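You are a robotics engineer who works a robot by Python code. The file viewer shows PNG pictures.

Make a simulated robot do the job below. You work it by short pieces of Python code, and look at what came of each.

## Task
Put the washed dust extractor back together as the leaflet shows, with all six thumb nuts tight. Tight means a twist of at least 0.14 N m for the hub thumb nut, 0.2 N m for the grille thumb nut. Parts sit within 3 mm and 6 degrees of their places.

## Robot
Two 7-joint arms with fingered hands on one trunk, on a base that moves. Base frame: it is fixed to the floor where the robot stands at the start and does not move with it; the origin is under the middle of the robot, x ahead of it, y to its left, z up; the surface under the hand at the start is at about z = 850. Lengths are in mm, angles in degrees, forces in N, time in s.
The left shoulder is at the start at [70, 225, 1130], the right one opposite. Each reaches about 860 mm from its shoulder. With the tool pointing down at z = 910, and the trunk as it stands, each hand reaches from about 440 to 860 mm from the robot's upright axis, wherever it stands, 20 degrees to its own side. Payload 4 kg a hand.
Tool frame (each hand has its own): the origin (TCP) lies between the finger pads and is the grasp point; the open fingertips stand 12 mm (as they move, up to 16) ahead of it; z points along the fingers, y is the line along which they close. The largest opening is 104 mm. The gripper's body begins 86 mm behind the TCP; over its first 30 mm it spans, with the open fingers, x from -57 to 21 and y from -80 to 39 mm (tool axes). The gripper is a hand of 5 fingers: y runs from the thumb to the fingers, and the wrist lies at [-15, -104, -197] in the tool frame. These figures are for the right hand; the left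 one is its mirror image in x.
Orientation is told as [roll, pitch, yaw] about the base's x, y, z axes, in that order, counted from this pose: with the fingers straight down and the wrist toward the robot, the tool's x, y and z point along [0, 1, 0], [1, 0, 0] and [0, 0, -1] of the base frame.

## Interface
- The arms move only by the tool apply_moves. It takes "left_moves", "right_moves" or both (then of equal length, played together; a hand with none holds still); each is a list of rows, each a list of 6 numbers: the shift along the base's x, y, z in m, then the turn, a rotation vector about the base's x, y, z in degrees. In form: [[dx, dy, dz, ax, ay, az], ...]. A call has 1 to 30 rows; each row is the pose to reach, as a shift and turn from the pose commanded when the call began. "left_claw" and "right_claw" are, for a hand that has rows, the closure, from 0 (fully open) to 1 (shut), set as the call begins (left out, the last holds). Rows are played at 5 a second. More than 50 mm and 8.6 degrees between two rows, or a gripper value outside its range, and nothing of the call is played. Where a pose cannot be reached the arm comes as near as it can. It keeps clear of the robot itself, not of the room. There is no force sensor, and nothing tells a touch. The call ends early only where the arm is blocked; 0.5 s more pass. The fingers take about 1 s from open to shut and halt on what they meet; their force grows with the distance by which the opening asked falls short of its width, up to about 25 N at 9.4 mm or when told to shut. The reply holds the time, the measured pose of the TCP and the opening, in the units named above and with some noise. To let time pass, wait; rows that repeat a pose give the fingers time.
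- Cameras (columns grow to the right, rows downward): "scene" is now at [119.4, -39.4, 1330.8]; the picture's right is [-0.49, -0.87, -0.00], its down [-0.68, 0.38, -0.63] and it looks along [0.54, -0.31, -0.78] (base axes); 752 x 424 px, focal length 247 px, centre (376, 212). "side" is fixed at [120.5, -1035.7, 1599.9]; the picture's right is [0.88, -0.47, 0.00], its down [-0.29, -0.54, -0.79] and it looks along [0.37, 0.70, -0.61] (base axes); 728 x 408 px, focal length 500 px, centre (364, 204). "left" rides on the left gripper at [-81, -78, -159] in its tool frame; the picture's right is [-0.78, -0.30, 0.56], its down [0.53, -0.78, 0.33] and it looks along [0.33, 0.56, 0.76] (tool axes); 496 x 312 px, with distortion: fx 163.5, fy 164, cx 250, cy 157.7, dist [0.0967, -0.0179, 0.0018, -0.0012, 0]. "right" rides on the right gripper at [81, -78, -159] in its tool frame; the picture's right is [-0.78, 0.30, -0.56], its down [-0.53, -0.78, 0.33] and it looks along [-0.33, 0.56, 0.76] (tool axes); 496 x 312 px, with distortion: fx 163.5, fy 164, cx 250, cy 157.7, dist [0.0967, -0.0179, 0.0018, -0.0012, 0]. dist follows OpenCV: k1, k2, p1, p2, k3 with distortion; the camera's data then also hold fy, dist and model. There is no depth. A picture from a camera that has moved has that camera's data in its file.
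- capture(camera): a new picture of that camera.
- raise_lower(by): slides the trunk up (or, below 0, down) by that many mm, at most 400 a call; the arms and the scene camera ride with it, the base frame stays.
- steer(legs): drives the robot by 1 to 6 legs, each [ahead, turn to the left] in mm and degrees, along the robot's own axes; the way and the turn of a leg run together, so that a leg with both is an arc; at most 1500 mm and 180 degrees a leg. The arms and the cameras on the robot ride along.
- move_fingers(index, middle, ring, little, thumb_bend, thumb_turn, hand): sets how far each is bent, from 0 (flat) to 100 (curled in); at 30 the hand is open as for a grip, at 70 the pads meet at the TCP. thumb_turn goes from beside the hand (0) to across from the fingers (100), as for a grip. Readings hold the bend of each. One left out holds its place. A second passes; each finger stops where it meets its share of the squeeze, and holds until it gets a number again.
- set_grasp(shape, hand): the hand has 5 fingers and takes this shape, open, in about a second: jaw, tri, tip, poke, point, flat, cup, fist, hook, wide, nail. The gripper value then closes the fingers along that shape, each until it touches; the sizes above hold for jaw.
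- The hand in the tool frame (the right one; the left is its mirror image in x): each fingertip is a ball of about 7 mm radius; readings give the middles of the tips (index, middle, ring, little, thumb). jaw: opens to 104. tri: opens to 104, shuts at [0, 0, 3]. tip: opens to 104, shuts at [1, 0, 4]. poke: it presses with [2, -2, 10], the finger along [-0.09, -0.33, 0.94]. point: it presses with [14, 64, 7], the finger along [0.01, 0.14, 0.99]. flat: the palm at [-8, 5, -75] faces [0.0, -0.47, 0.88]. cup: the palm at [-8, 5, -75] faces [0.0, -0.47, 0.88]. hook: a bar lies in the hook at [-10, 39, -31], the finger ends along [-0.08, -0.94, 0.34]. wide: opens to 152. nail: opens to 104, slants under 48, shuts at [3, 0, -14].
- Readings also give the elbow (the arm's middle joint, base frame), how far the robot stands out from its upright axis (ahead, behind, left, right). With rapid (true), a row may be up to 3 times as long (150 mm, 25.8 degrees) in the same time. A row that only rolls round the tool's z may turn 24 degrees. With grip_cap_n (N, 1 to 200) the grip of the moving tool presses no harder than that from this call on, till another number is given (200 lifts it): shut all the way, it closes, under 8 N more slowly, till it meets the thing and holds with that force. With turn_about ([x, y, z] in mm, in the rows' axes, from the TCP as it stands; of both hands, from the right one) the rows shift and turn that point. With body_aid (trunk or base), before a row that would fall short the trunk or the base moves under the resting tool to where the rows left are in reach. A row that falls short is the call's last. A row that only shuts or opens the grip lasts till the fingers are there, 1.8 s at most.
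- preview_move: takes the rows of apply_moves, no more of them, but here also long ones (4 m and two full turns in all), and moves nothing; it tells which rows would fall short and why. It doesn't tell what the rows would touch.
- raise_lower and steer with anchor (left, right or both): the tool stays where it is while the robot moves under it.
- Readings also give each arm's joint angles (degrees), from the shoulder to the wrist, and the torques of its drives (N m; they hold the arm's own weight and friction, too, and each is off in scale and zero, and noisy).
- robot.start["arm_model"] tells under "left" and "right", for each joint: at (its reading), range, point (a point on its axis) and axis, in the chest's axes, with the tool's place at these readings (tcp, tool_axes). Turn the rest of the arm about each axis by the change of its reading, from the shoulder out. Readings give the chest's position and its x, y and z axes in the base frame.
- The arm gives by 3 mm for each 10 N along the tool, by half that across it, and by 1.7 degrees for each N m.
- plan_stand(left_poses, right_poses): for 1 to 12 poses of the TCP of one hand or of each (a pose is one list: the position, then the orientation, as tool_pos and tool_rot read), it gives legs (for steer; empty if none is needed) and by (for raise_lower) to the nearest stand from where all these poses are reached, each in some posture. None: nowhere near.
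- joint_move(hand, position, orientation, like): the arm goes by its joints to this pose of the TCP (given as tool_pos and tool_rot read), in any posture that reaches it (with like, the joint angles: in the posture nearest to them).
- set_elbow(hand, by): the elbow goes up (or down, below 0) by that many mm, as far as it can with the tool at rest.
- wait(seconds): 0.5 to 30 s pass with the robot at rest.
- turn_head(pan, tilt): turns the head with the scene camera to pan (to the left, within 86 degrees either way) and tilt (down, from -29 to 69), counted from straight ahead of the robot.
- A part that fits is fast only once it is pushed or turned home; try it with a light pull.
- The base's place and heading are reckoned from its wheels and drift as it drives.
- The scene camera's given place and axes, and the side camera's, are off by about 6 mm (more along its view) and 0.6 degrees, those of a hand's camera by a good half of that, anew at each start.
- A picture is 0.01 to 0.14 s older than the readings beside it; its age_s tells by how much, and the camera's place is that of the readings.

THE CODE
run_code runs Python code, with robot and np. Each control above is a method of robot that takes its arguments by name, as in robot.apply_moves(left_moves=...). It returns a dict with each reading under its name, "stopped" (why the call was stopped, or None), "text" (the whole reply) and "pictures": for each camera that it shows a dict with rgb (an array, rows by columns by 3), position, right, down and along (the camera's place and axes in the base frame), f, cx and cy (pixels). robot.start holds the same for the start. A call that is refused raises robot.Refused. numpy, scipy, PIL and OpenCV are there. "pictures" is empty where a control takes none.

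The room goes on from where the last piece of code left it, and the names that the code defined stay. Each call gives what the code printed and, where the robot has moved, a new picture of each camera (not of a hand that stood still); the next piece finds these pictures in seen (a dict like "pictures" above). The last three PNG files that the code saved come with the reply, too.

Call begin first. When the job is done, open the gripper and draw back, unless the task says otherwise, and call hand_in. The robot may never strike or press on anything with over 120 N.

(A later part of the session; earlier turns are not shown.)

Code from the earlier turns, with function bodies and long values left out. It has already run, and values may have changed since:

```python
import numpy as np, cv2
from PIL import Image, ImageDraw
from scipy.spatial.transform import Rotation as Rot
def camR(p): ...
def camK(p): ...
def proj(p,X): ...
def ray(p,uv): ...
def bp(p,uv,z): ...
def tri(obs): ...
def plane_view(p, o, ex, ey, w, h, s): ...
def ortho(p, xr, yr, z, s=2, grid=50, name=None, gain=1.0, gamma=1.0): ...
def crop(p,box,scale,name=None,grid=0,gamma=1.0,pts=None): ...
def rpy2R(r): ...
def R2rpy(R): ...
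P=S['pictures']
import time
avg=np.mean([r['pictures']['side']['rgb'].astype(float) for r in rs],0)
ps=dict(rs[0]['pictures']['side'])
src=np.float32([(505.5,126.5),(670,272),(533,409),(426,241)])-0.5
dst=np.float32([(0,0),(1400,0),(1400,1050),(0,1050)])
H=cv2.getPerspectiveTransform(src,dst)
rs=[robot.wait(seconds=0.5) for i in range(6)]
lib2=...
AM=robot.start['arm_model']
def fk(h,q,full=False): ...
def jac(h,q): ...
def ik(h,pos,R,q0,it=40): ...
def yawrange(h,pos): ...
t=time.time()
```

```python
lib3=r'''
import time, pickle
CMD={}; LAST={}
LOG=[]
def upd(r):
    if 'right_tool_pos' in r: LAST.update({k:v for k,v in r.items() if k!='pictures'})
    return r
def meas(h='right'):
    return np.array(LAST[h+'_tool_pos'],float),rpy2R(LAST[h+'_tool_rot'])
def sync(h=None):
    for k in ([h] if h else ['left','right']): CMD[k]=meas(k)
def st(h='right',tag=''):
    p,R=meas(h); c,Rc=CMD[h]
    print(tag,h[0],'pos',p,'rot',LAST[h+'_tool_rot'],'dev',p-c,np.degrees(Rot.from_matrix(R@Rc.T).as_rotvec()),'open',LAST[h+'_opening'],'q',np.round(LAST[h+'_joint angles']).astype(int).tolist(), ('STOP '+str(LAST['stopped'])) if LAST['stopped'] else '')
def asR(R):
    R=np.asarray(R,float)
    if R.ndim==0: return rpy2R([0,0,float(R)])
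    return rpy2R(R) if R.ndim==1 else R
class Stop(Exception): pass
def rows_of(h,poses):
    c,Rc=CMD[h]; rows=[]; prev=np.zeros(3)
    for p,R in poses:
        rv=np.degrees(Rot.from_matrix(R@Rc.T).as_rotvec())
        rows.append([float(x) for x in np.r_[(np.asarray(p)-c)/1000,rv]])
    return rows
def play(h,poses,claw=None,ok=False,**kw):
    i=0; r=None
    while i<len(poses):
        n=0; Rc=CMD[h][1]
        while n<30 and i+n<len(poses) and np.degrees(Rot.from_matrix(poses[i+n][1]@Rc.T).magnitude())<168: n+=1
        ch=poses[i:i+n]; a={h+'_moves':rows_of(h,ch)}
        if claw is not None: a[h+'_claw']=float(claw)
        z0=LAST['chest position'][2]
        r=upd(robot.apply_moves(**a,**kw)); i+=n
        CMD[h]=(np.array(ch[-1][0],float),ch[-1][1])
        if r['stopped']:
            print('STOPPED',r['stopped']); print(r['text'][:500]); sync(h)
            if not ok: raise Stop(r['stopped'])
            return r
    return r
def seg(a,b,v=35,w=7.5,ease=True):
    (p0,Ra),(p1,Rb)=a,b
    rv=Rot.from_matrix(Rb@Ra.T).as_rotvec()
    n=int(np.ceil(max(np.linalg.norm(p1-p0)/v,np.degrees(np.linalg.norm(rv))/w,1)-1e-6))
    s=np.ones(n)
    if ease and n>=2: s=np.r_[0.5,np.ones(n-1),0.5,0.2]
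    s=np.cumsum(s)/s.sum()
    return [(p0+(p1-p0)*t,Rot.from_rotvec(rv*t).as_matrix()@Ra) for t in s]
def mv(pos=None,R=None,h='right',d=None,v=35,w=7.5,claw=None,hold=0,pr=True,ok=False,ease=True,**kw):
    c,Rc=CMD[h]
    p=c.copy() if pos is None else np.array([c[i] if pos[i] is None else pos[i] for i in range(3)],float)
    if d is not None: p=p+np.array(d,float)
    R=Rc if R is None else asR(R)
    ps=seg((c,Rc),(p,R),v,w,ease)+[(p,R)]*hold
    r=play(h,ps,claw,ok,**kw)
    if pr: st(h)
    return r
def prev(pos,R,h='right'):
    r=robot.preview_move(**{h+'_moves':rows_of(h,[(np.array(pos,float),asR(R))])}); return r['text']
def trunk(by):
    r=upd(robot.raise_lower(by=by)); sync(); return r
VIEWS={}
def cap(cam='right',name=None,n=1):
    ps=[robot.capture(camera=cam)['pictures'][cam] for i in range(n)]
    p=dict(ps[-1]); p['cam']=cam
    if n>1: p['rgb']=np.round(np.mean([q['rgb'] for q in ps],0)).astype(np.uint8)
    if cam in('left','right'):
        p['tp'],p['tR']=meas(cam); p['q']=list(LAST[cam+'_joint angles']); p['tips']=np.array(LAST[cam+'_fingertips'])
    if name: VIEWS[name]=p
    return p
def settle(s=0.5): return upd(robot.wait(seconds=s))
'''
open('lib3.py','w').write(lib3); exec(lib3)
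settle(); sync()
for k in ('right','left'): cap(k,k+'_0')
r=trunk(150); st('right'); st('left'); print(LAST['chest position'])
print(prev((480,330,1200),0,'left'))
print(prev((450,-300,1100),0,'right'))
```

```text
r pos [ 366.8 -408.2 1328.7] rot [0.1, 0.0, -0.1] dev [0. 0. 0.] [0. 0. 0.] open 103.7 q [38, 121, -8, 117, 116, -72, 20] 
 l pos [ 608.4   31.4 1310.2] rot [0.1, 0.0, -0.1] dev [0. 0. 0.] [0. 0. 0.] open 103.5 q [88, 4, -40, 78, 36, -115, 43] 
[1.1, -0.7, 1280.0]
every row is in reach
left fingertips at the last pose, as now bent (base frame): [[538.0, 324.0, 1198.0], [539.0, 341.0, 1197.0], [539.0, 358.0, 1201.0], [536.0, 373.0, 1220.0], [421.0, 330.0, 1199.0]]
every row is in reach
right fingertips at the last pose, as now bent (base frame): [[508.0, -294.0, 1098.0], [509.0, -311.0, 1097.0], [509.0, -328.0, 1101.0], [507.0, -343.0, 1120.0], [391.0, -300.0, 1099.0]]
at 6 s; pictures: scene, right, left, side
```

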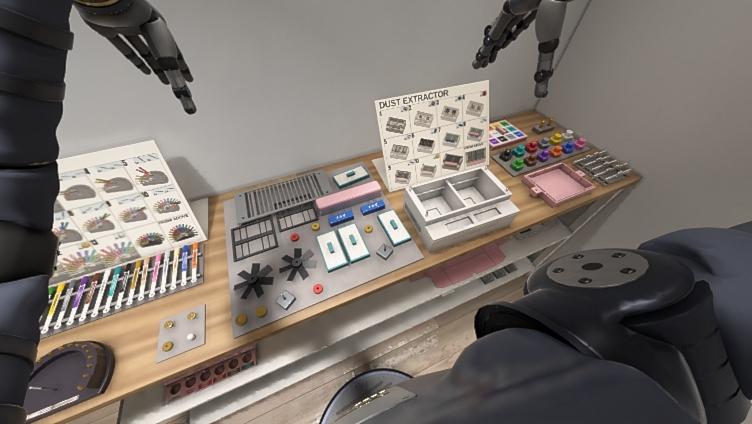

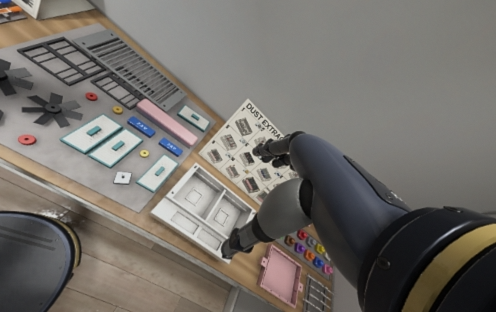

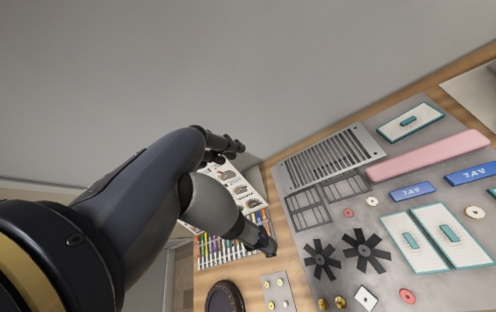

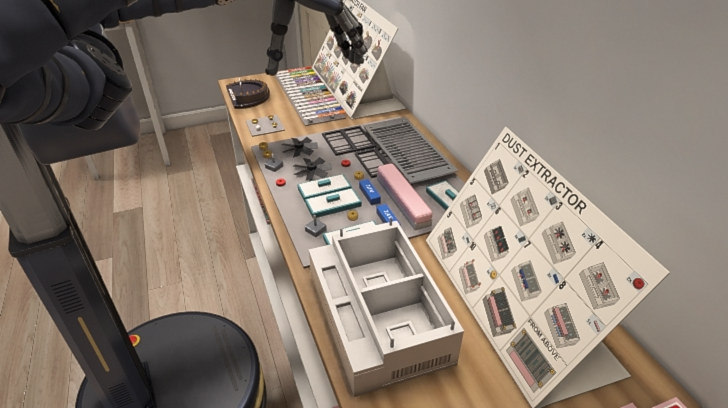

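```python
mv((520,330,1150),0,'left')
mv((450,-420,1100),0)
def camtool(p):
    return p['tR'].T@(p['position']-p['tp']), np.degrees(Rot.from_matrix(camR(p)@p['tR']@(camR(VIEWS['right_0'])@VIEWS['right_0']['tR']).T).as_rotvec())
p=cap('right','r1'); print(np.round(camtool(p),2).tolist(),np.round(camtool(VIEWS['right_0']),2).tolist())
print(LAST['right_elbow'],LAST['chest position'])
```

```text
l pos [ 519.5  330.1 1151.8] rot [0.1, 0.0, -0.1] dev [-0.5  0.1  1.8] [ 0.1 -0.  -0.1] open 103.5 q [67, 71, -50, 116, 67, -82, 41] 
 r pos [ 449.6 -418.  1101.6] rot [0.0, 0.0, -0.1] dev [-0.4  2.   1.6] [ 0.   0.  -0.1] open 103.6 q [23, 103, -27, 122, 78, -48, 35] 
[[82.06, -78.14, -156.8], [0.01, 0.03, 0.05]] [[81.26, -77.84, -158.5], [0.0, -0.0, 0.0]]
[62.2, -546.2, 1345.8] [0.6, 0.6, 1278.9]
at 11 s; pictures: scene, right, left, side
```

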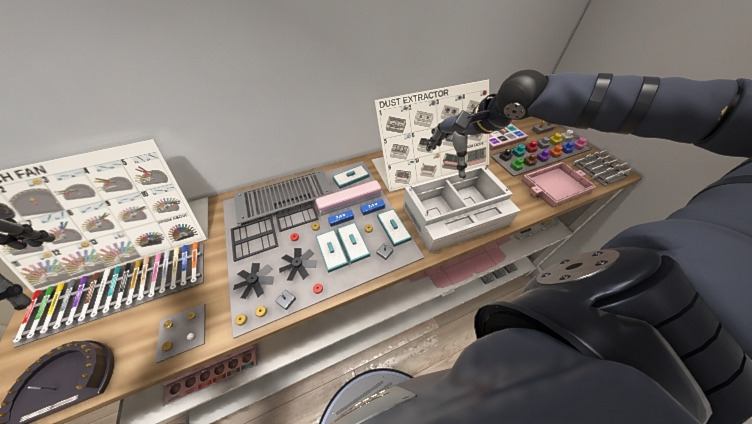

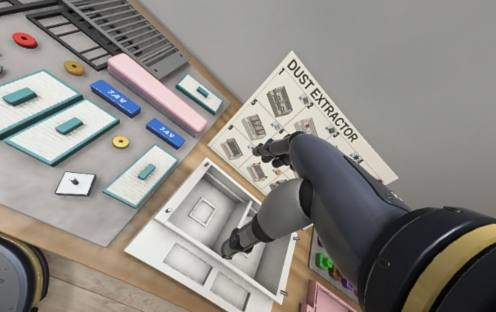

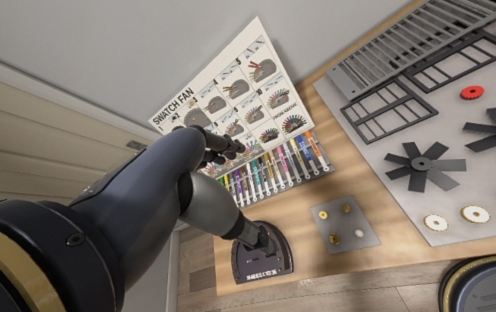

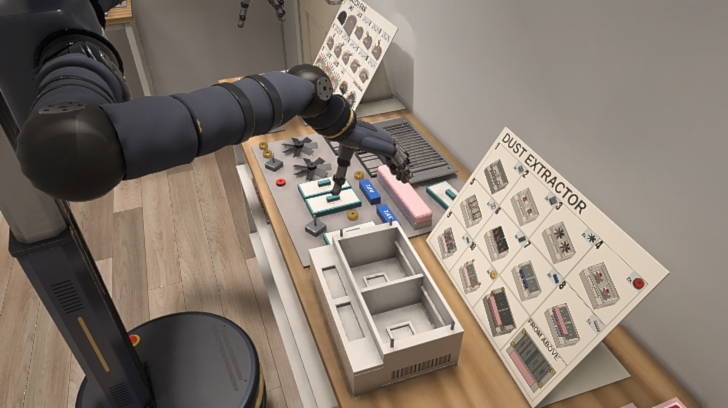

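```python
for i in range(3):
    settle(0.5); p=cap('right'); print(p['tp'],p['position'],np.round(camtool(p),2).tolist(),LAST['chest position'])
for d in [(0,0,-20),(0,0,20),(20,0,0),(-20,0,0),(0,1,0),(0,-1,0),(0,0,0)]:
    r=mv(d=d,pr=False); p=cap('right'); q,_=fk('right',LAST['right_joint angles'])
    print(d,CMD['right'][0],p['tp'],p['position'],np.round(camtool(p),2).tolist(),q+LAST['chest position'])
print(robot.capture(camera='right')['text'])
```

```text
[ 449.7 -418.3 1101.6] [ 371.6 -336.1 1258.3] [[82.06, -78.24, -156.7], [-0.01, 0.02, 0.03]] [0.6, 0.6, 1278.9]
[ 449.7 -418.3 1101.7] [ 371.6 -336.1 1258.4] [[82.06, -78.24, -156.7], [-0.01, 0.01, 0.03]] [0.5, 0.6, 1278.9]
[ 449.7 -418.3 1101.7] [ 371.6 -336.1 1258.4] [[82.06, -78.24, -156.7], [-0.01, 0.01, 0.03]] [0.5, 0.6, 1278.9]
(0, 0, -20) [ 450. -420. 1080.] [ 451.6 -419.1 1080. ] [ 372.  -338.5 1238. ] [[80.74, -79.74, -157.86], [0.07, 0.03, 0.07]] [ 451.4 -418.2 1080.8]
(0, 0, 20) [ 450. -420. 1100.] [ 449.7 -419.2 1100.2] [ 370.5 -337.1 1258.8] [[81.96, -79.34, -158.6], [0.07, -0.0, 0.03]] [ 450.7 -418.8 1100.9]
(20, 0, 0) [ 470. -420. 1100.] [ 471.5 -420.4 1098.7] [ 394.2 -339.2 1257.2] [[81.34, -77.72, -158.22], [0.06, 0.01, 0.08]] [ 470.7 -421.3 1099.4]
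(-20, 0, 0) [ 450. -420. 1100.] [ 450.  -418.8 1099.1] [ 372.4 -337.7 1257.9] [[80.96, -77.74, -158.8], [0.03, -0.03, 0.01]] [ 449.5 -418.3 1099.1]
(0, 1, 0) [ 450. -419. 1100.] [ 449.  -418.5 1099.7] [ 370.3 -336.5 1256.7] [[81.86, -78.84, -157.0], [0.1, 0.05, 0.07]] [ 449.  -418.1 1099.5]
(0, -1, 0) [ 450. -420. 1100.] [ 449.  -419.2 1100.4] [ 371.3 -337.2 1258.7] [[81.86, -77.84, -158.3], [0.0, -0.03, -0.03]] [ 449.  -419.1 1100.1]
(0, 0, 0) [ 450. -420. 1100.] [ 449.3 -419.4 1100.2] [ 371.7 -337.4 1258.5] [[81.86, -77.74, -158.3], [0.01, -0.03, -0.02]] [ 450.2 -420.  1101.3]
taken
at 17 s; pictures: scene, side
```

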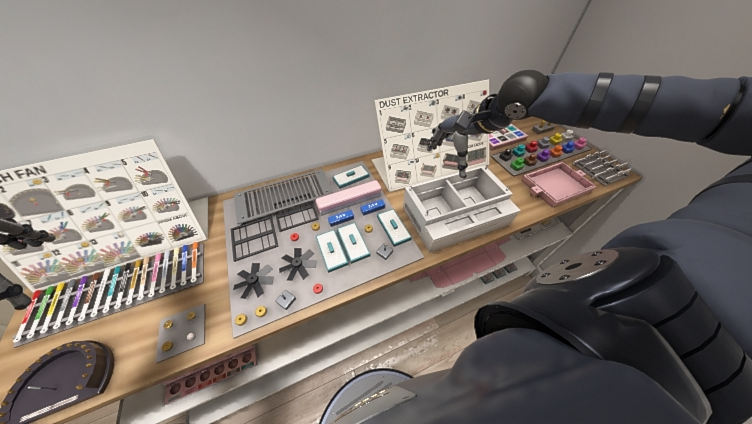

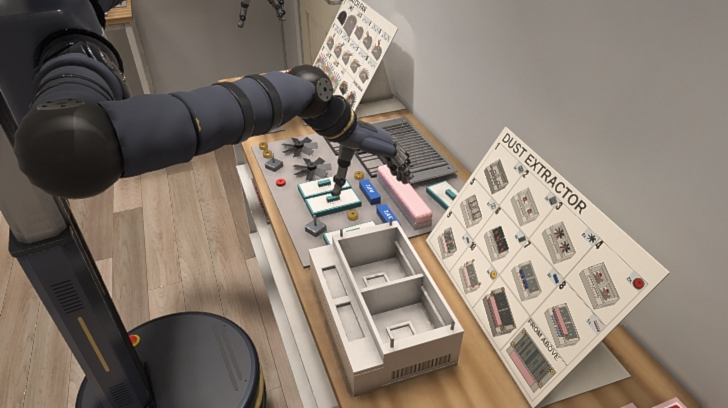

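```python
_cap0=cap
def cap(cam='right',name=None,n=1):
    p=_cap0(cam,name,n)
    if cam in CMD: p['cp'],p['cR']=CMD[cam][0].copy(),CMD[cam][1].copy()
    return p
upd(robot.set_grasp(shape='nail',hand='right')); print(LAST['right_fingertips'],LAST['right_opening'])
mv(claw=1.0,hold=4); print(LAST['right_fingertips'],LAST['right_opening'])
poses=[((450,-520,1020),0),((520,-620,1020),0),((440,-660,1020),-40),((400,-560,1000),-80),((480,-450,1010),-30),((530,-480,1010),40),((520,-380,1000),0),((500,-300,960),0),((420,-330,990),-40),((520,-230,950),40),((520,-130,950),0),((620,-180,970),10),((520,-20,950),30),((500,60,950),40),((600,20,970),50),((520,-60,1050),70)]
for i,(p,y) in enumerate(poses):
    mv(p,y,pr=False); settle(); st(); cap('right','c%d'%i)
def sheet(ims,cols,name):
    ims=[np.asarray(i['rgb'] if isinstance(i,dict) else i) for i in ims]
    h=max(i.shape[0] for i in ims); w=max(i.shape[1] for i in ims)
    out=np.zeros((h*((len(ims)+cols-1)//cols),w*cols,3),np.uint8)
    for k,i in enumerate(ims): out[(k//cols)*h:(k//cols)*h+i.shape[0],(k%cols)*w:(k%cols)*w+i.shape[1]]=i[...,:3]
    Image.fromarray(out).save(name)
sheet([VIEWS['c%d'%i] for i in range(9)],3,'a.png'); sheet([VIEWS['c%d'%i] for i in range(9,16)],3,'b.png')
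```

```text
[[0.0, 57.5, 2.5], [-8.5, -4.4, -46.0], [-25.6, -6.5, -54.3], [-35.8, -8.5, -56.6], [0.1, -59.2, 2.3]] 103.6
 r pos [ 449.2 -419.4 1100.3] rot [0.0, 0.0, -0.1] dev [-0.8  0.6  0.3] [ 0.   0.  -0.1] open 0.0 q [22, 104, -27, 122, 78, -48, 35] 
[[4.2, 2.9, -13.8], [-7.6, -4.1, -54.5], [-25.8, -6.7, -61.9], [-36.1, -7.7, -66.9], [2.3, -7.1, -15.7]] 0.0
 r pos [ 449.4 -521.  1020.8] rot [0.0, 0.0, -0.1] dev [-0.6 -1.   0.8] [ 0.  -0.  -0.1] open 0.0 q [21, 103, -44, 106, 89, -29, 13] 
 r pos [ 522.  -620.3 1020.9] rot [0.0, 0.0, -0.1] dev [ 2.  -0.3  0.9] [ 0.  -0.  -0.1] open 0.0 q [32, 80, -31, 72, 92, -52, -16] 
 r pos [ 439.5 -660.3 1020.6] rot [0.1, -0.1, -40.0] dev [-0.5 -0.3  0.6] [ 0.  -0.1  0. ] open 0.0 q [19, 101, -42, 92, 70, -40, 53] 
 r pos [ 399.5 -559.2 1000.2] rot [-0.2, -0.2, -80.1] dev [-0.5  0.8  0.2] [-0.2  0.2 -0.1] open 0.0 q [21, 92, -37, 113, 49, -85, 110] 
 r pos [ 481.9 -449.8 1010.3] rot [-0.3, -0.1, -29.9] dev [1.9 0.2 0.3] [-0.3  0.1  0.1] open 0.0 q [25, 83, -34, 117, 46, -69, 68] 
 r pos [ 530.2 -479.8 1011.5] rot [-0.2, 0.0, 40.2] dev [0.2 0.2 1.5] [-0.2 -0.1  0.2] open 0.0 q [35, 72, -30, 80, 100, -66, -46] 
 r pos [ 520.3 -380.7 1001.5] rot [-0.1, 0.0, -0.1] dev [ 0.3 -0.7  1.5] [-0.1  0.  -0.1] open 0.0 q [30, 72, -35, 112, 54, -61, 36] 
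 r pos [ 499.4 -299.8  961.5] rot [-0.1, 0.0, -0.1] dev [-0.6  0.2  1.5] [-0.1  0.  -0.1] open 0.0 q [28, 64, -41, 119, 38, -67, 48] 
 r pos [ 418.9 -328.2  991.2] rot [0.0, 0.1, -39.7] dev [-1.1  1.8  1.2] [0.1 0.1 0.3] open 0.0 q [22, 64, -35, 135, 29, -101, 89] 
 r pos [ 520.6 -230.1  952.2] rot [-0.1, 0.1, 40.2] dev [ 0.6 -0.1  2.2] [-0.1  0.   0.2] open 0.0 q [38, 56, -47, 108, 64, -57, -1] 
 r pos [ 520.6 -129.7  949.6] rot [0.0, 0.1, 0.3] dev [ 0.6  0.3 -0.4] [-0.   0.1  0.3] open 0.0 q [38, 34, -52, 115, 21, -87, 56] 
 r pos [ 619.  -180.5  969.8] rot [0.0, 0.2, 9.7] dev [-1.  -0.5 -0.2] [-0.   0.2 -0.3] open 0.0 q [48, 36, -48, 95, 37, -73, 33] 
 r pos [521.9 -19.3 950.1] rot [0.0, -0.1, 30.1] dev [1.9 0.7 0.1] [ 0.1 -0.1  0.1] open 0.0 q [44, 25, -58, 107, 32, -76, 34] 
 r pos [501.1  60.6 949.7] rot [-0.1, 0.2, 40.0] dev [ 1.1  0.6 -0.3] [-0.2  0.1  0. ] open 0.0 q [47, 15, -63, 102, 32, -76, 29] 
 r pos [601.2  20.2 970.6] rot [0.1, 0.0, 50.2] dev [1.2 0.2 0.6] [0.1 0.1 0.2] open 0.0 q [56, 16, -58, 81, 53, -66, 2] 
 r pos [ 519.2  -60.4 1050.4] rot [0.0, -0.2, 69.9] dev [-0.8 -0.4  0.4] [ 0.2 -0.1 -0.1] open 0.0 q [57, 33, -51, 102, 74, -77, -14]
at 61 s; pictures: scene, right, side, a.png, b.png
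```

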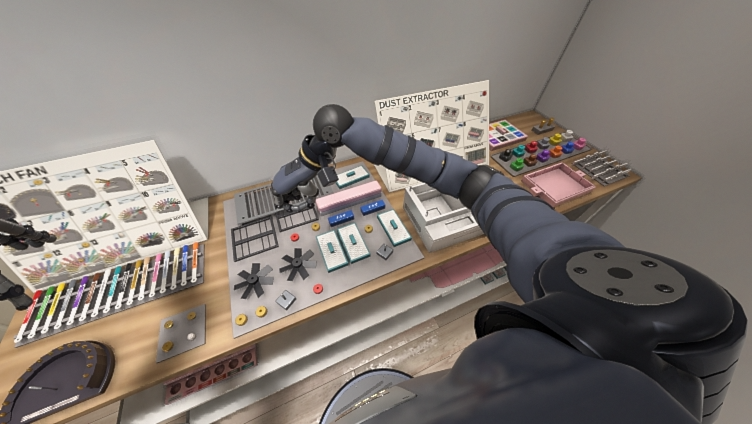

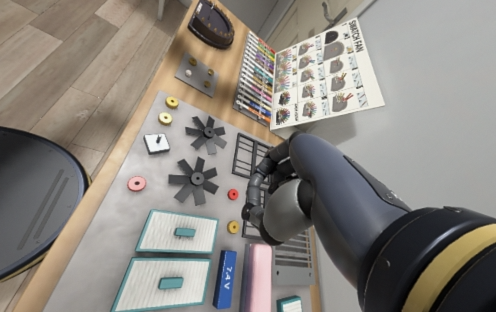

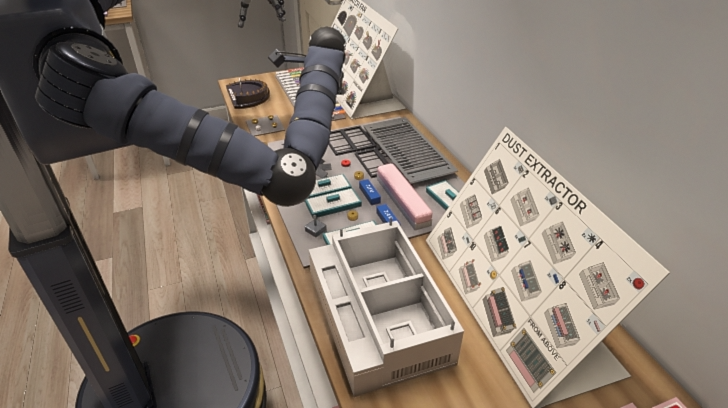

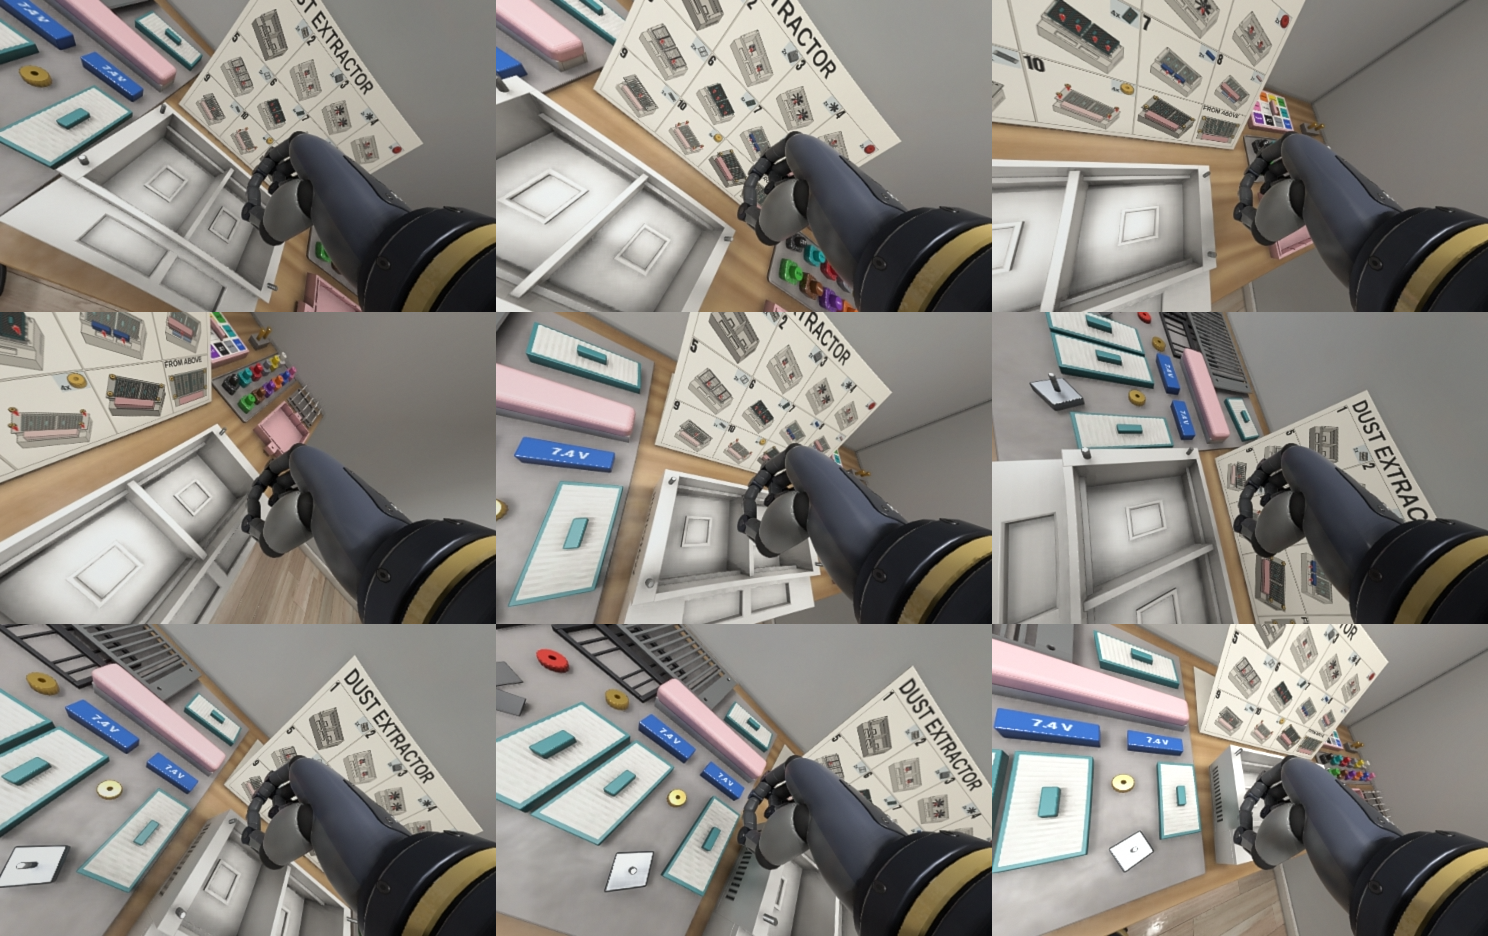

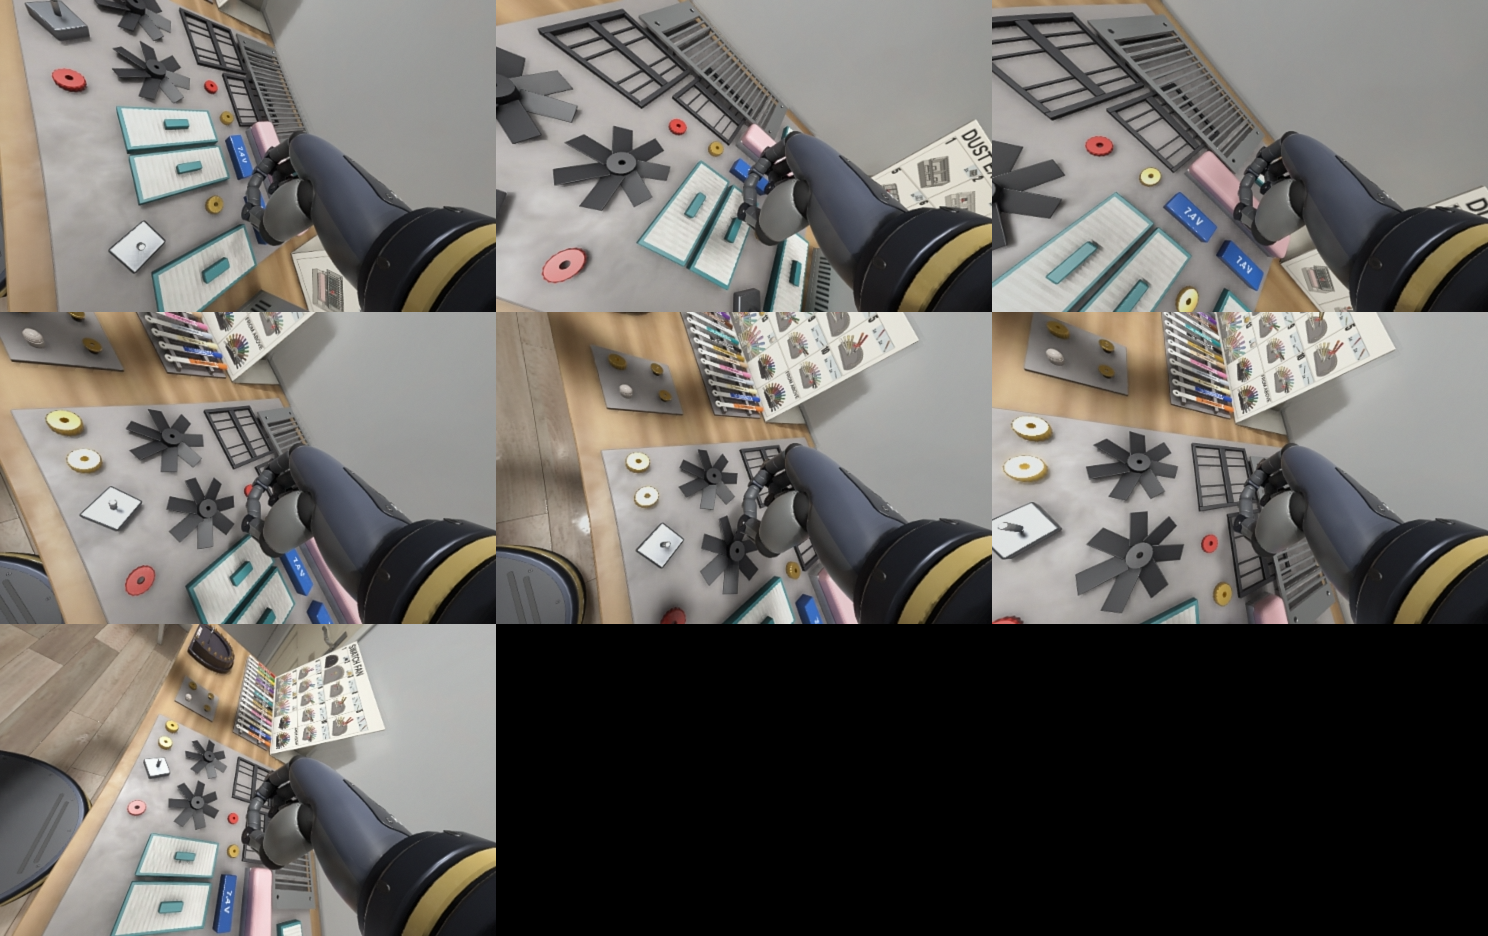

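```python
lib4=r'''
from scipy.sparse import lil_matrix
HM=np.zeros((312,496),np.uint8)
cv2.fillPoly(HM,[np.array([(236,215),(240,160),(285,125),(320,128),(375,175),(420,203),(496,200),(496,312),(345,312),(312,245),(262,252)])],1)
def gray(p):
    if 'g' not in p: p['g']=cv2.cvtColor(p['rgb'],cv2.COLOR_RGB2GRAY).astype(np.float32)
    return p['g']
def patch(p,X,e1,e2,n,s,mask=None):
    t=(np.arange(-n,n+1))*s; U,V=np.meshgrid(t,t)
    uv=(proj(p,X+U[...,None]*e1+V[...,None]*e2)-0.5).astype(np.float32)
    H,W=p['rgb'].shape[:2]
    if uv[...,0].min()<1 or uv[...,1].min()<1 or uv[...,0].max()>W-2 or uv[...,1].max()>H-2: return None
    if mask is not None and mask[uv[...,1].astype(int),uv[...,0].astype(int)].any(): return None
    return cv2.remap(gray(p),uv[...,0],uv[...,1],cv2.INTER_CUBIC)
def match(ref,big):
    r=cv2.matchTemplate(big,ref,cv2.TM_CCOEFF_NORMED)
    _,mx,_,(i,j)=cv2.minMaxLoc(r)
    if i in(0,r.shape[1]-1) or j in (0,r.shape[0]-1): return None
    a=r[j-1:j+2,i-1:i+2]
    g=np.array([a[1,2]-a[1,0],a[2,1]-a[0,1]])/2
    Hs=np.array([[a[1,2]+a[1,0]-2*a[1,1],(a[2,2]+a[0,0]-a[0,2]-a[2,0])/4],[0,a[2,1]+a[0,1]-2*a[1,1]]]); Hs[1,0]=Hs[0,1]
    ev=np.linalg.eigvalsh(Hs)
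    if ev.max()>-0.004: return None
    d=-np.linalg.solve(Hs,g)
    if np.abs(d).max()>1: return None
    return np.array([i,j])+d-(r.shape[0]-1)/2,mx
'''
exec(lib4)
names=['c%d'%i for i in range(16)]
# leaflet plane from rough corners
A_,_=tri([(VIEWS['c0'],(179,104)),(VIEWS['c1'],(98,89)),(VIEWS['c4'],(160,132)),(VIEWS['c5'],(225,143))]); print(A_,_)
B_,_=tri([(VIEWS['c6'],(354,31)),(VIEWS['c7'],(417,41)),(VIEWS['c5'],(376,78))]); print(B_,_)
C_,_=tri([(VIEWS['c0'],(423,143)),(VIEWS['c1'],(405,141)),(VIEWS['c4'],(396,80)),(VIEWS['c8'],(396,39))]); print(C_,_)
eu=(C_-B_)/np.linalg.norm(C_-B_); ev=A_-B_; ev-=eu*(ev@eu); print(np.linalg.norm(C_-B_),np.linalg.norm(ev)); ev/=np.linalg.norm(ev)
LEAF=(B_,eu,ev)
sheet([plane_view(VIEWS[k],B_,eu,ev,420,310,1.6) for k in ('c1','c2','c3','c7')],2,'a.png')
```

```text
[ 618.9 -377.6  857.7] [[0.3, -1.1], [-1.3, -1.9], [0.2, -1.7], [-2.3, 2.3]]
[ 771.9 -403.3 1112.8] [[0.6, -0.5], [-1.4, 1.1], [0.6, -0.6]]
[ 690.3 -807.4 1113.3] [[-0.3, 0.6], [-0.5, -0.2], [-0.3, 0.6], [0.8, -1.2]]
412.21920608439615 298.54911047682475
at 61 s; pictures: a.png
```

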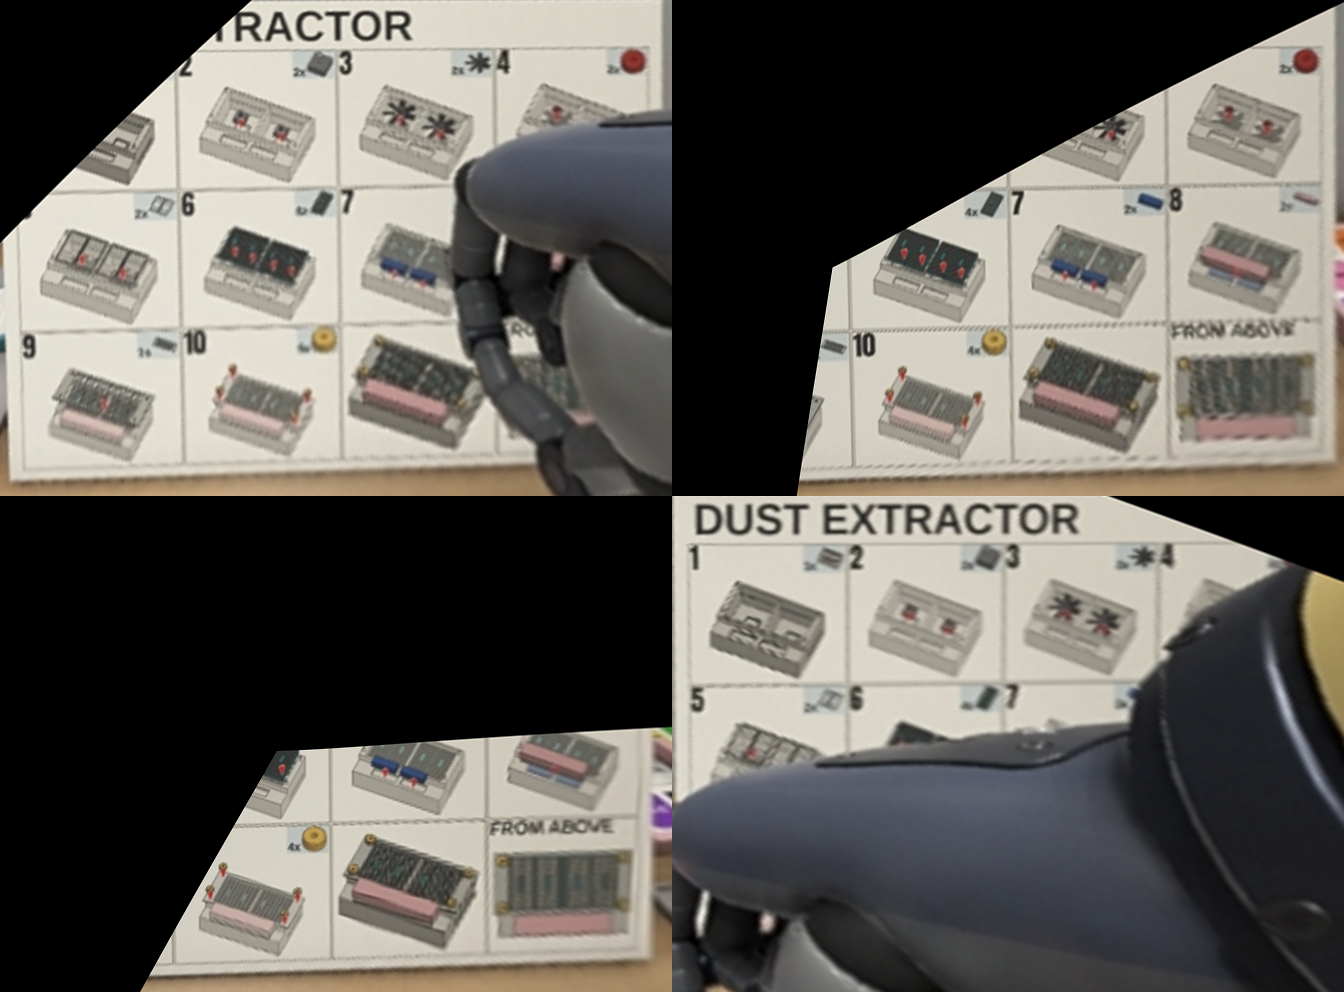

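```python
lib5=r'''
EX=np.array([1.,0,0]);EY=np.array([0,1.,0]);EZ=np.array([0,0,1.])
def resol(p,X,e1,e2):
    a=proj(p,np.array([X,X+e1,X+e2])); J=np.array([a[1]-a[0],a[2]-a[0]]); return np.linalg.svd(J)[1][-1]
def track(views,X,e1,e2,n=9,s=1.0,sr=5,ref=None,thr=0.85,minres=0.3):
    c=[]
    for k,p in views.items():
        b=patch(p,X,e1,e2,n+sr,s,HM if p['cam']=='right' else None)
        if b is not None:
            r=resol(p,X,e1,e2)
            if r>minres: c.append((r,k,cv2.GaussianBlur(b,(0,0),0.9)))
    if len(c)<2: return None
    c.sort(key=lambda a:-a[0])
    if ref is not None: c.sort(key=lambda a:a[1]!=ref)
    rp=c[0][2][sr:-sr,sr:-sr]
    if rp.std()<5: return None
    obs={c[0][1]:proj(views[c[0][1]],X)}
    for r,k,b in c[1:]:
        m=match(rp,b)
        if m and m[1]>thr: obs[k]=proj(views[k],X+s*(m[0][0]*e1+m[0][1]*e2))
    return obs if len(obs)>=3 else None
def ncc(a,b):
    a=a-a.mean();b=b-b.mean(); return (a*b).sum()/np.sqrt((a*a).sum()*(b*b).sum()+1e-6)
'''
exec(lib5)
V={k:VIEWS[k] for k in names}
t=time.time(); TR=[]
for u in np.arange(15,405,16):
    for v in np.arange(15,290,16):
        X=B_+u*eu+v*ev; o=track(V,X,eu,ev,9,1.3,6)
        if o: TR.append((X,o,'L'))
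print(len(TR),time.time()-t)
done=[]
for k in names:
    p=V[k]; m=(1-cv2.dilate(HM,np.ones((15,15),np.uint8)))
    cs=cv2.goodFeaturesToTrack(gray(p),60,0.03,10,mask=m,blockSize=5).reshape(-1,2)+0.5
    for c in cs:
        X=bp(p,c,860)
        if not(330<X[0]<850 and -720<X[1]<350) or (X[1]<-370 and X[0]>600): continue
        if any(np.linalg.norm(X-d)<7 for d in done): continue
        best=(0,None)
        for z in (list(range(851,884,6))+([895] if X[1]>-340 else [915,922,929,936,943,950])):
            Xz=bp(p,c,z); a=patch(p,Xz,EX,EY,5,1.8,HM)
            if a is None: continue
            sc=0
            for k2,p2 in V.items():
                if k2==k: continue
                b=patch(p2,Xz,EX,EY,7,1.8,HM)
                if b is not None: sc+=max(0,cv2.matchTemplate(b,a,cv2.TM_CCOEFF_NORMED).max()-0.75)
            if sc>best[0]: best=(sc,Xz)
        if best[1] is None: continue
        o=track(V,best[1],EX,EY,8,1.0,5,ref=k,thr=0.88,minres=0.4)
        if o: TR.append((best[1],o,'T')); done.append(X)
print(len(TR),time.time()-t)
print({k:sum(k in o for _,o,_ in TR) for k in names})
```

```text
260 4.210819244384766
396 25.55574083328247
{'c0': 213, 'c1': 193, 'c2': 81, 'c3': 51, 'c4': 204, 'c5': 70, 'c6': 133, 'c7': 171, 'c8': 160, 'c9': 52, 'c10': 84, 'c11': 51, 'c12': 47, 'c13': 30, 'c14': 50, 'c15': 43}
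at 61 s; pictures: none, as the robot has not moved
```

```python
RCT=np.mean([camR(V[k])@V[k]['tR'] for k in names],0); RCT=Rot.from_matrix(RCT).as_matrix()  # cam-from-tool nominal
TCT=np.mean([V[k]['tR'].T@(V[k]['position']-V[k]['tp']) for k in names],0); print(np.round(TCT,2),np.round(RCT,4).tolist())
def basepose(p,src):
    if src=='cmd': return p['cp'],p['cR']
    return p['cp'],(RCT.T@camR(p)).T if src=='mix' else None
def mkcam(p,tp,tR,he,dxy=(0,0)):
    Rc=Rot.from_rotvec(np.radians(he[3:6])).as_matrix()@RCT@tR.T
    q=dict(p); q['position']=tp+tR@(TCT+he[:3]); q['right'],q['down'],q['along']=Rc
    q['cx']=250+dxy[0]; q['cy']=157.7+dxy[1]
    return q
def BA(TR,V,src='cmd',sp=0.5,sr=0.15,free_c=True):
    ks=list(V); nv=len(ks); X0=np.array([t[0] for t in TR])
    idx={k:[i for i,t in enumerate(TR) if k in t[1]] for k in ks}
    ob={k:np.array([TR[i][1][k] for i in idx[k]]) for k in ks}
    base={k:basepose(V[k],src) for k in ks}
    def cams(x):
        out={}
        for j,k in enumerate(ks):
            d=x[8+6*j:14+6*j]; tp,tR=base[k]
            out[k]=mkcam(V[k],tp+d[:3],Rot.from_rotvec(np.radians(d[3:])).as_matrix()@tR,x[:6],x[6:8])
        return out
    n0=8+6*nv
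    def res(x):
        C=cams(x); X=X0+x[n0:].reshape(-1,3)
        return np.concatenate([(proj(C[k],X[idx[k]])-ob[k]).ravel() for k in ks])
    x=np.zeros(n0+X0.size)
    pri=np.r_[[1/5]*3,[1/1.]*3,[1/0.7 if free_c else 100]*2,np.tile([1/sp]*3+[1/sr]*3,nv),np.full(X0.size,1/50)]
    pi=np.concatenate([np.repeat(idx[k],2) for k in ks]).astype(int)
    for it in range(10):
        r=res(x); J=np.zeros((len(r),len(x)))
        for j in range(n0):
            e=x.copy(); e[j]+=1e-3; J[:,j]=(res(e)-r)/1e-3
        for a in range(3):
            e=x.copy(); e[n0+a::3]+=1e-3; J[np.arange(len(r)),n0+3*pi+a]=(res(e)-r)/1e-3
        rn=np.repeat(np.linalg.norm(r.reshape(-1,2),axis=1),2); c=max(0.25,2/(1+it))
        w=1/(1+(rn/c)**2)/0.25**2
        Hh=J.T@(J*w[:,None])+np.diag(pri**2)
        x-=np.linalg.solve(Hh,J.T@(w*r)+pri**2*x)
    sd=np.sqrt(np.diag(np.linalg.inv(Hh)))
    print(src,'median res',np.median(rn),'he',np.round(x[:8],2).tolist(),'sd',np.round(sd[:8],2).tolist())
    D=x[8:n0].reshape(-1,6); print('view rms',np.round(D.std(0),2).tolist())
    return x,cams(x),X0+x[n0:].reshape(-1,3),D
t=time.time()
x1,C1,X1,D1=BA(TR,V,'cmd'); x2,C2,X2,D2=BA(TR,V,'mix')
for j,k in enumerate(names): print(k,np.round(D1[j],2).tolist(),np.round(D2[j],2).tolist(),V[k]['tp']-V[k]['cp'],np.round(np.degrees(Rot.from_matrix(basepose(V[k],'mix')[1]@V[k]['cR'].T).as_rotvec()),2).tolist())
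print(time.time()-t)
```

```text
[  81.6  -78.5 -157.7] [[-0.7761, 0.2967, -0.5565], [-0.5353, -0.7764, 0.3326], [-0.3334, 0.556, 0.7614]]
cmd median res 0.05851881329484213 he [2.24, 2.19, -0.7, -0.06, -0.07, -0.02, 0.21, 0.22] sd [0.37, 0.41, 2.26, 0.08, 0.07, 0.06, 0.13, 0.12]
view rms [0.57, 0.52, 0.23, 0.11, 0.09, 0.15]
mix median res 0.059183776375308986 he [2.1, 2.23, -0.94, -0.02, -0.01, -0.07, 0.2, 0.24] sd [0.37, 0.41, 2.26, 0.08, 0.07, 0.06, 0.13, 0.12]
view rms [0.55, 0.5, 0.27, 0.05, 0.08, 0.05]
c0 [-0.66, -0.58, -0.08, 0.1, -0.05, -0.03] [-0.6, -0.56, 0.02, 0.01, -0.11, 0.03] [-0.6 -1.   0.8] [0.03, 0.08, -0.05]
c1 [0.68, -0.21, -0.06, 0.07, -0.06, -0.05] [0.7, -0.21, -0.06, -0.06, -0.08, 0.05] [ 2.  -0.3  0.9] [0.08, 0.03, -0.09]
c2 [0.2, 0.15, -0.16, 0.05, -0.09, -0.01] [0.04, 0.05, -0.32, 0.02, 0.04, -0.01] [-0.5 -0.3  0.6] [-0.06, -0.16, 0.03]
c3 [-0.36, 0.09, -0.08, -0.07, 0.16, -0.03] [-0.32, 0.31, -0.11, 0.01, 0.13, 0.03] [-0.5  0.8  0.2] [-0.25, 0.15, -0.1]
c4 [0.99, -0.78, 0.15, -0.19, -0.01, 0.06] [1.02, -0.8, 0.23, 0.0, -0.01, 0.09] [1.9 0.2 0.3] [-0.28, 0.06, -0.02]
c5 [-0.52, 0.66, 0.24, 0.05, -0.1, 0.19] [-0.51, 0.68, 0.29, 0.04, -0.09, 0.03] [0.2 0.2 1.5] [-0.01, -0.01, 0.19]
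c6 [0.2, -0.45, 0.37, -0.05, -0.11, -0.15] [0.25, -0.45, 0.31, -0.02, -0.05, 0.01] [ 0.3 -0.7  1.5] [-0.09, -0.05, -0.14]
c7 [-0.45, 0.28, 0.01, -0.04, -0.02, -0.16] [-0.45, 0.27, 0.02, 0.05, 0.05, -0.03] [-0.6  0.2  1.5] [-0.16, -0.05, -0.11]
c8 [0.03, 1.11, 0.07, 0.26, 0.06, 0.19] [0.04, 1.0, 0.26, 0.07, -0.06, 0.09] [-1.1  1.8  1.2] [0.13, 0.19, 0.13]
c9 [0.69, 0.05, 0.12, -0.16, 0.01, 0.21] [0.67, 0.13, 0.14, -0.1, 0.01, -0.03] [ 0.6 -0.1  2.2] [-0.08, -0.01, 0.29]
c10 [-0.08, 0.35, -0.48, 0.11, 0.01, 0.27] [-0.11, 0.26, -0.53, 0.0, -0.02, -0.01] [ 0.6  0.3 -0.4] [0.06, 0.01, 0.34]
c11 [-1.07, -0.95, 0.22, -0.11, 0.2, -0.33] [-0.9, -0.92, 0.19, 0.0, 0.15, -0.05] [-1.  -0.5 -0.2] [-0.2, 0.15, -0.29]
c12 [0.78, 0.5, 0.16, 0.02, -0.02, -0.07] [0.66, 0.48, 0.14, 0.02, 0.03, -0.06] [1.9 0.7 0.1] [-0.01, -0.12, 0.06]
c13 [0.29, -0.09, 0.15, -0.07, -0.04, -0.07] [0.39, 0.05, 0.19, 0.04, -0.07, -0.07] [ 1.1  0.6 -0.3] [-0.25, 0.15, 0.05]
c14 [-0.55, -0.18, -0.15, 0.03, 0.06, 0.07] [-0.58, -0.12, -0.22, 0.04, 0.02, -0.1] [1.2 0.2 0.6] [-0.01, 0.05, 0.27]
c15 [-0.29, -0.01, -0.47, 0.04, 0.08, -0.09] [-0.41, -0.22, -0.52, -0.07, 0.1, 0.02] [-0.8 -0.4  0.4] [0.21, -0.09, -0.06]
14.789607763290405
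at 61 s; pictures: none, as the robot has not moved
```

```python
poses=[((560,-130,990),(0,-30,20)),((600,-200,980),(0,-35,-20)),((470,-250,990),(25,0,0)),((470,-400,1020),(-25,0,0)),((470,-520,1030),(0,20,0)),((500,-560,1030),(0,-28,0)),((450,-560,1030),(22,0,-20))]
for i,(p,y) in enumerate(poses):
    t_=prev(p,y)
    if 'every row' not in t_: print(i,t_[:200]); continue
    mv(p,y,pr=False); settle(); st(); cap('right','d%d'%i)
print(LAST['right_elbow'],LAST['chest position'])
dn=[k for k in VIEWS if k[0]=='d']
sheet([VIEWS[k] for k in dn],3,'a.png')
```

```text
r pos [ 560.6 -132.1  990.5] rot [-0.5, -30.0, 20.3] dev [ 0.6 -2.1  0.5] [-0.4 -0.1  0. ] open 0.0 q [18, 37, -34, 119, 10, -48, 34] 
 r pos [ 600.1 -200.4  981.4] rot [-0.2, -35.0, -20.0] dev [ 0.1 -0.4  1.4] [-0.2  0.1 -0.1] open 0.0 q [13, 14, -27, 110, -35, -67, 52] 
 r pos [ 471.7 -249.3  990.7] rot [24.8, -0.2, 0.0] dev [1.7 0.7 0.7] [-0.2 -0.2 -0. ] open 0.0 q [2, 41, 1, 123, 52, -74, 32] 
 r pos [ 469.2 -397.9 1019.6] rot [-24.9, -0.1, -0.1] dev [-0.8  2.1 -0.4] [ 0.1 -0.1 -0.1] open 0.0 q [12, 59, -13, 127, 26, -90, 25] 
 r pos [ 470.6 -519.5 1031.2] rot [0.0, 20.0, 0.2] dev [0.6 0.5 1.2] [0.  0.  0.2] open 0.0 q [23, 64, -3, 90, 64, -93, 1] 
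 r pos [ 500.9 -558.9 1030.3] rot [-0.1, -28.0, 0.2] dev [0.9 1.1 0.3] [-0.1 -0.   0.2] open 0.0 q [-10, 43, 37, 99, 68, -52, -24] 
 r pos [ 449.  -560.  1029.7] rot [21.9, -0.2, -19.7] dev [-1.   0.  -0.3] [-0.2 -0.2  0.3] open 0.0 q [-9, 53, 38, 95, 69, -76, 9] 
[56.5, -495.2, 1091.3] [1.2, -0.0, 1281.4]
at 79 s; pictures: scene, right, side, a.png
```

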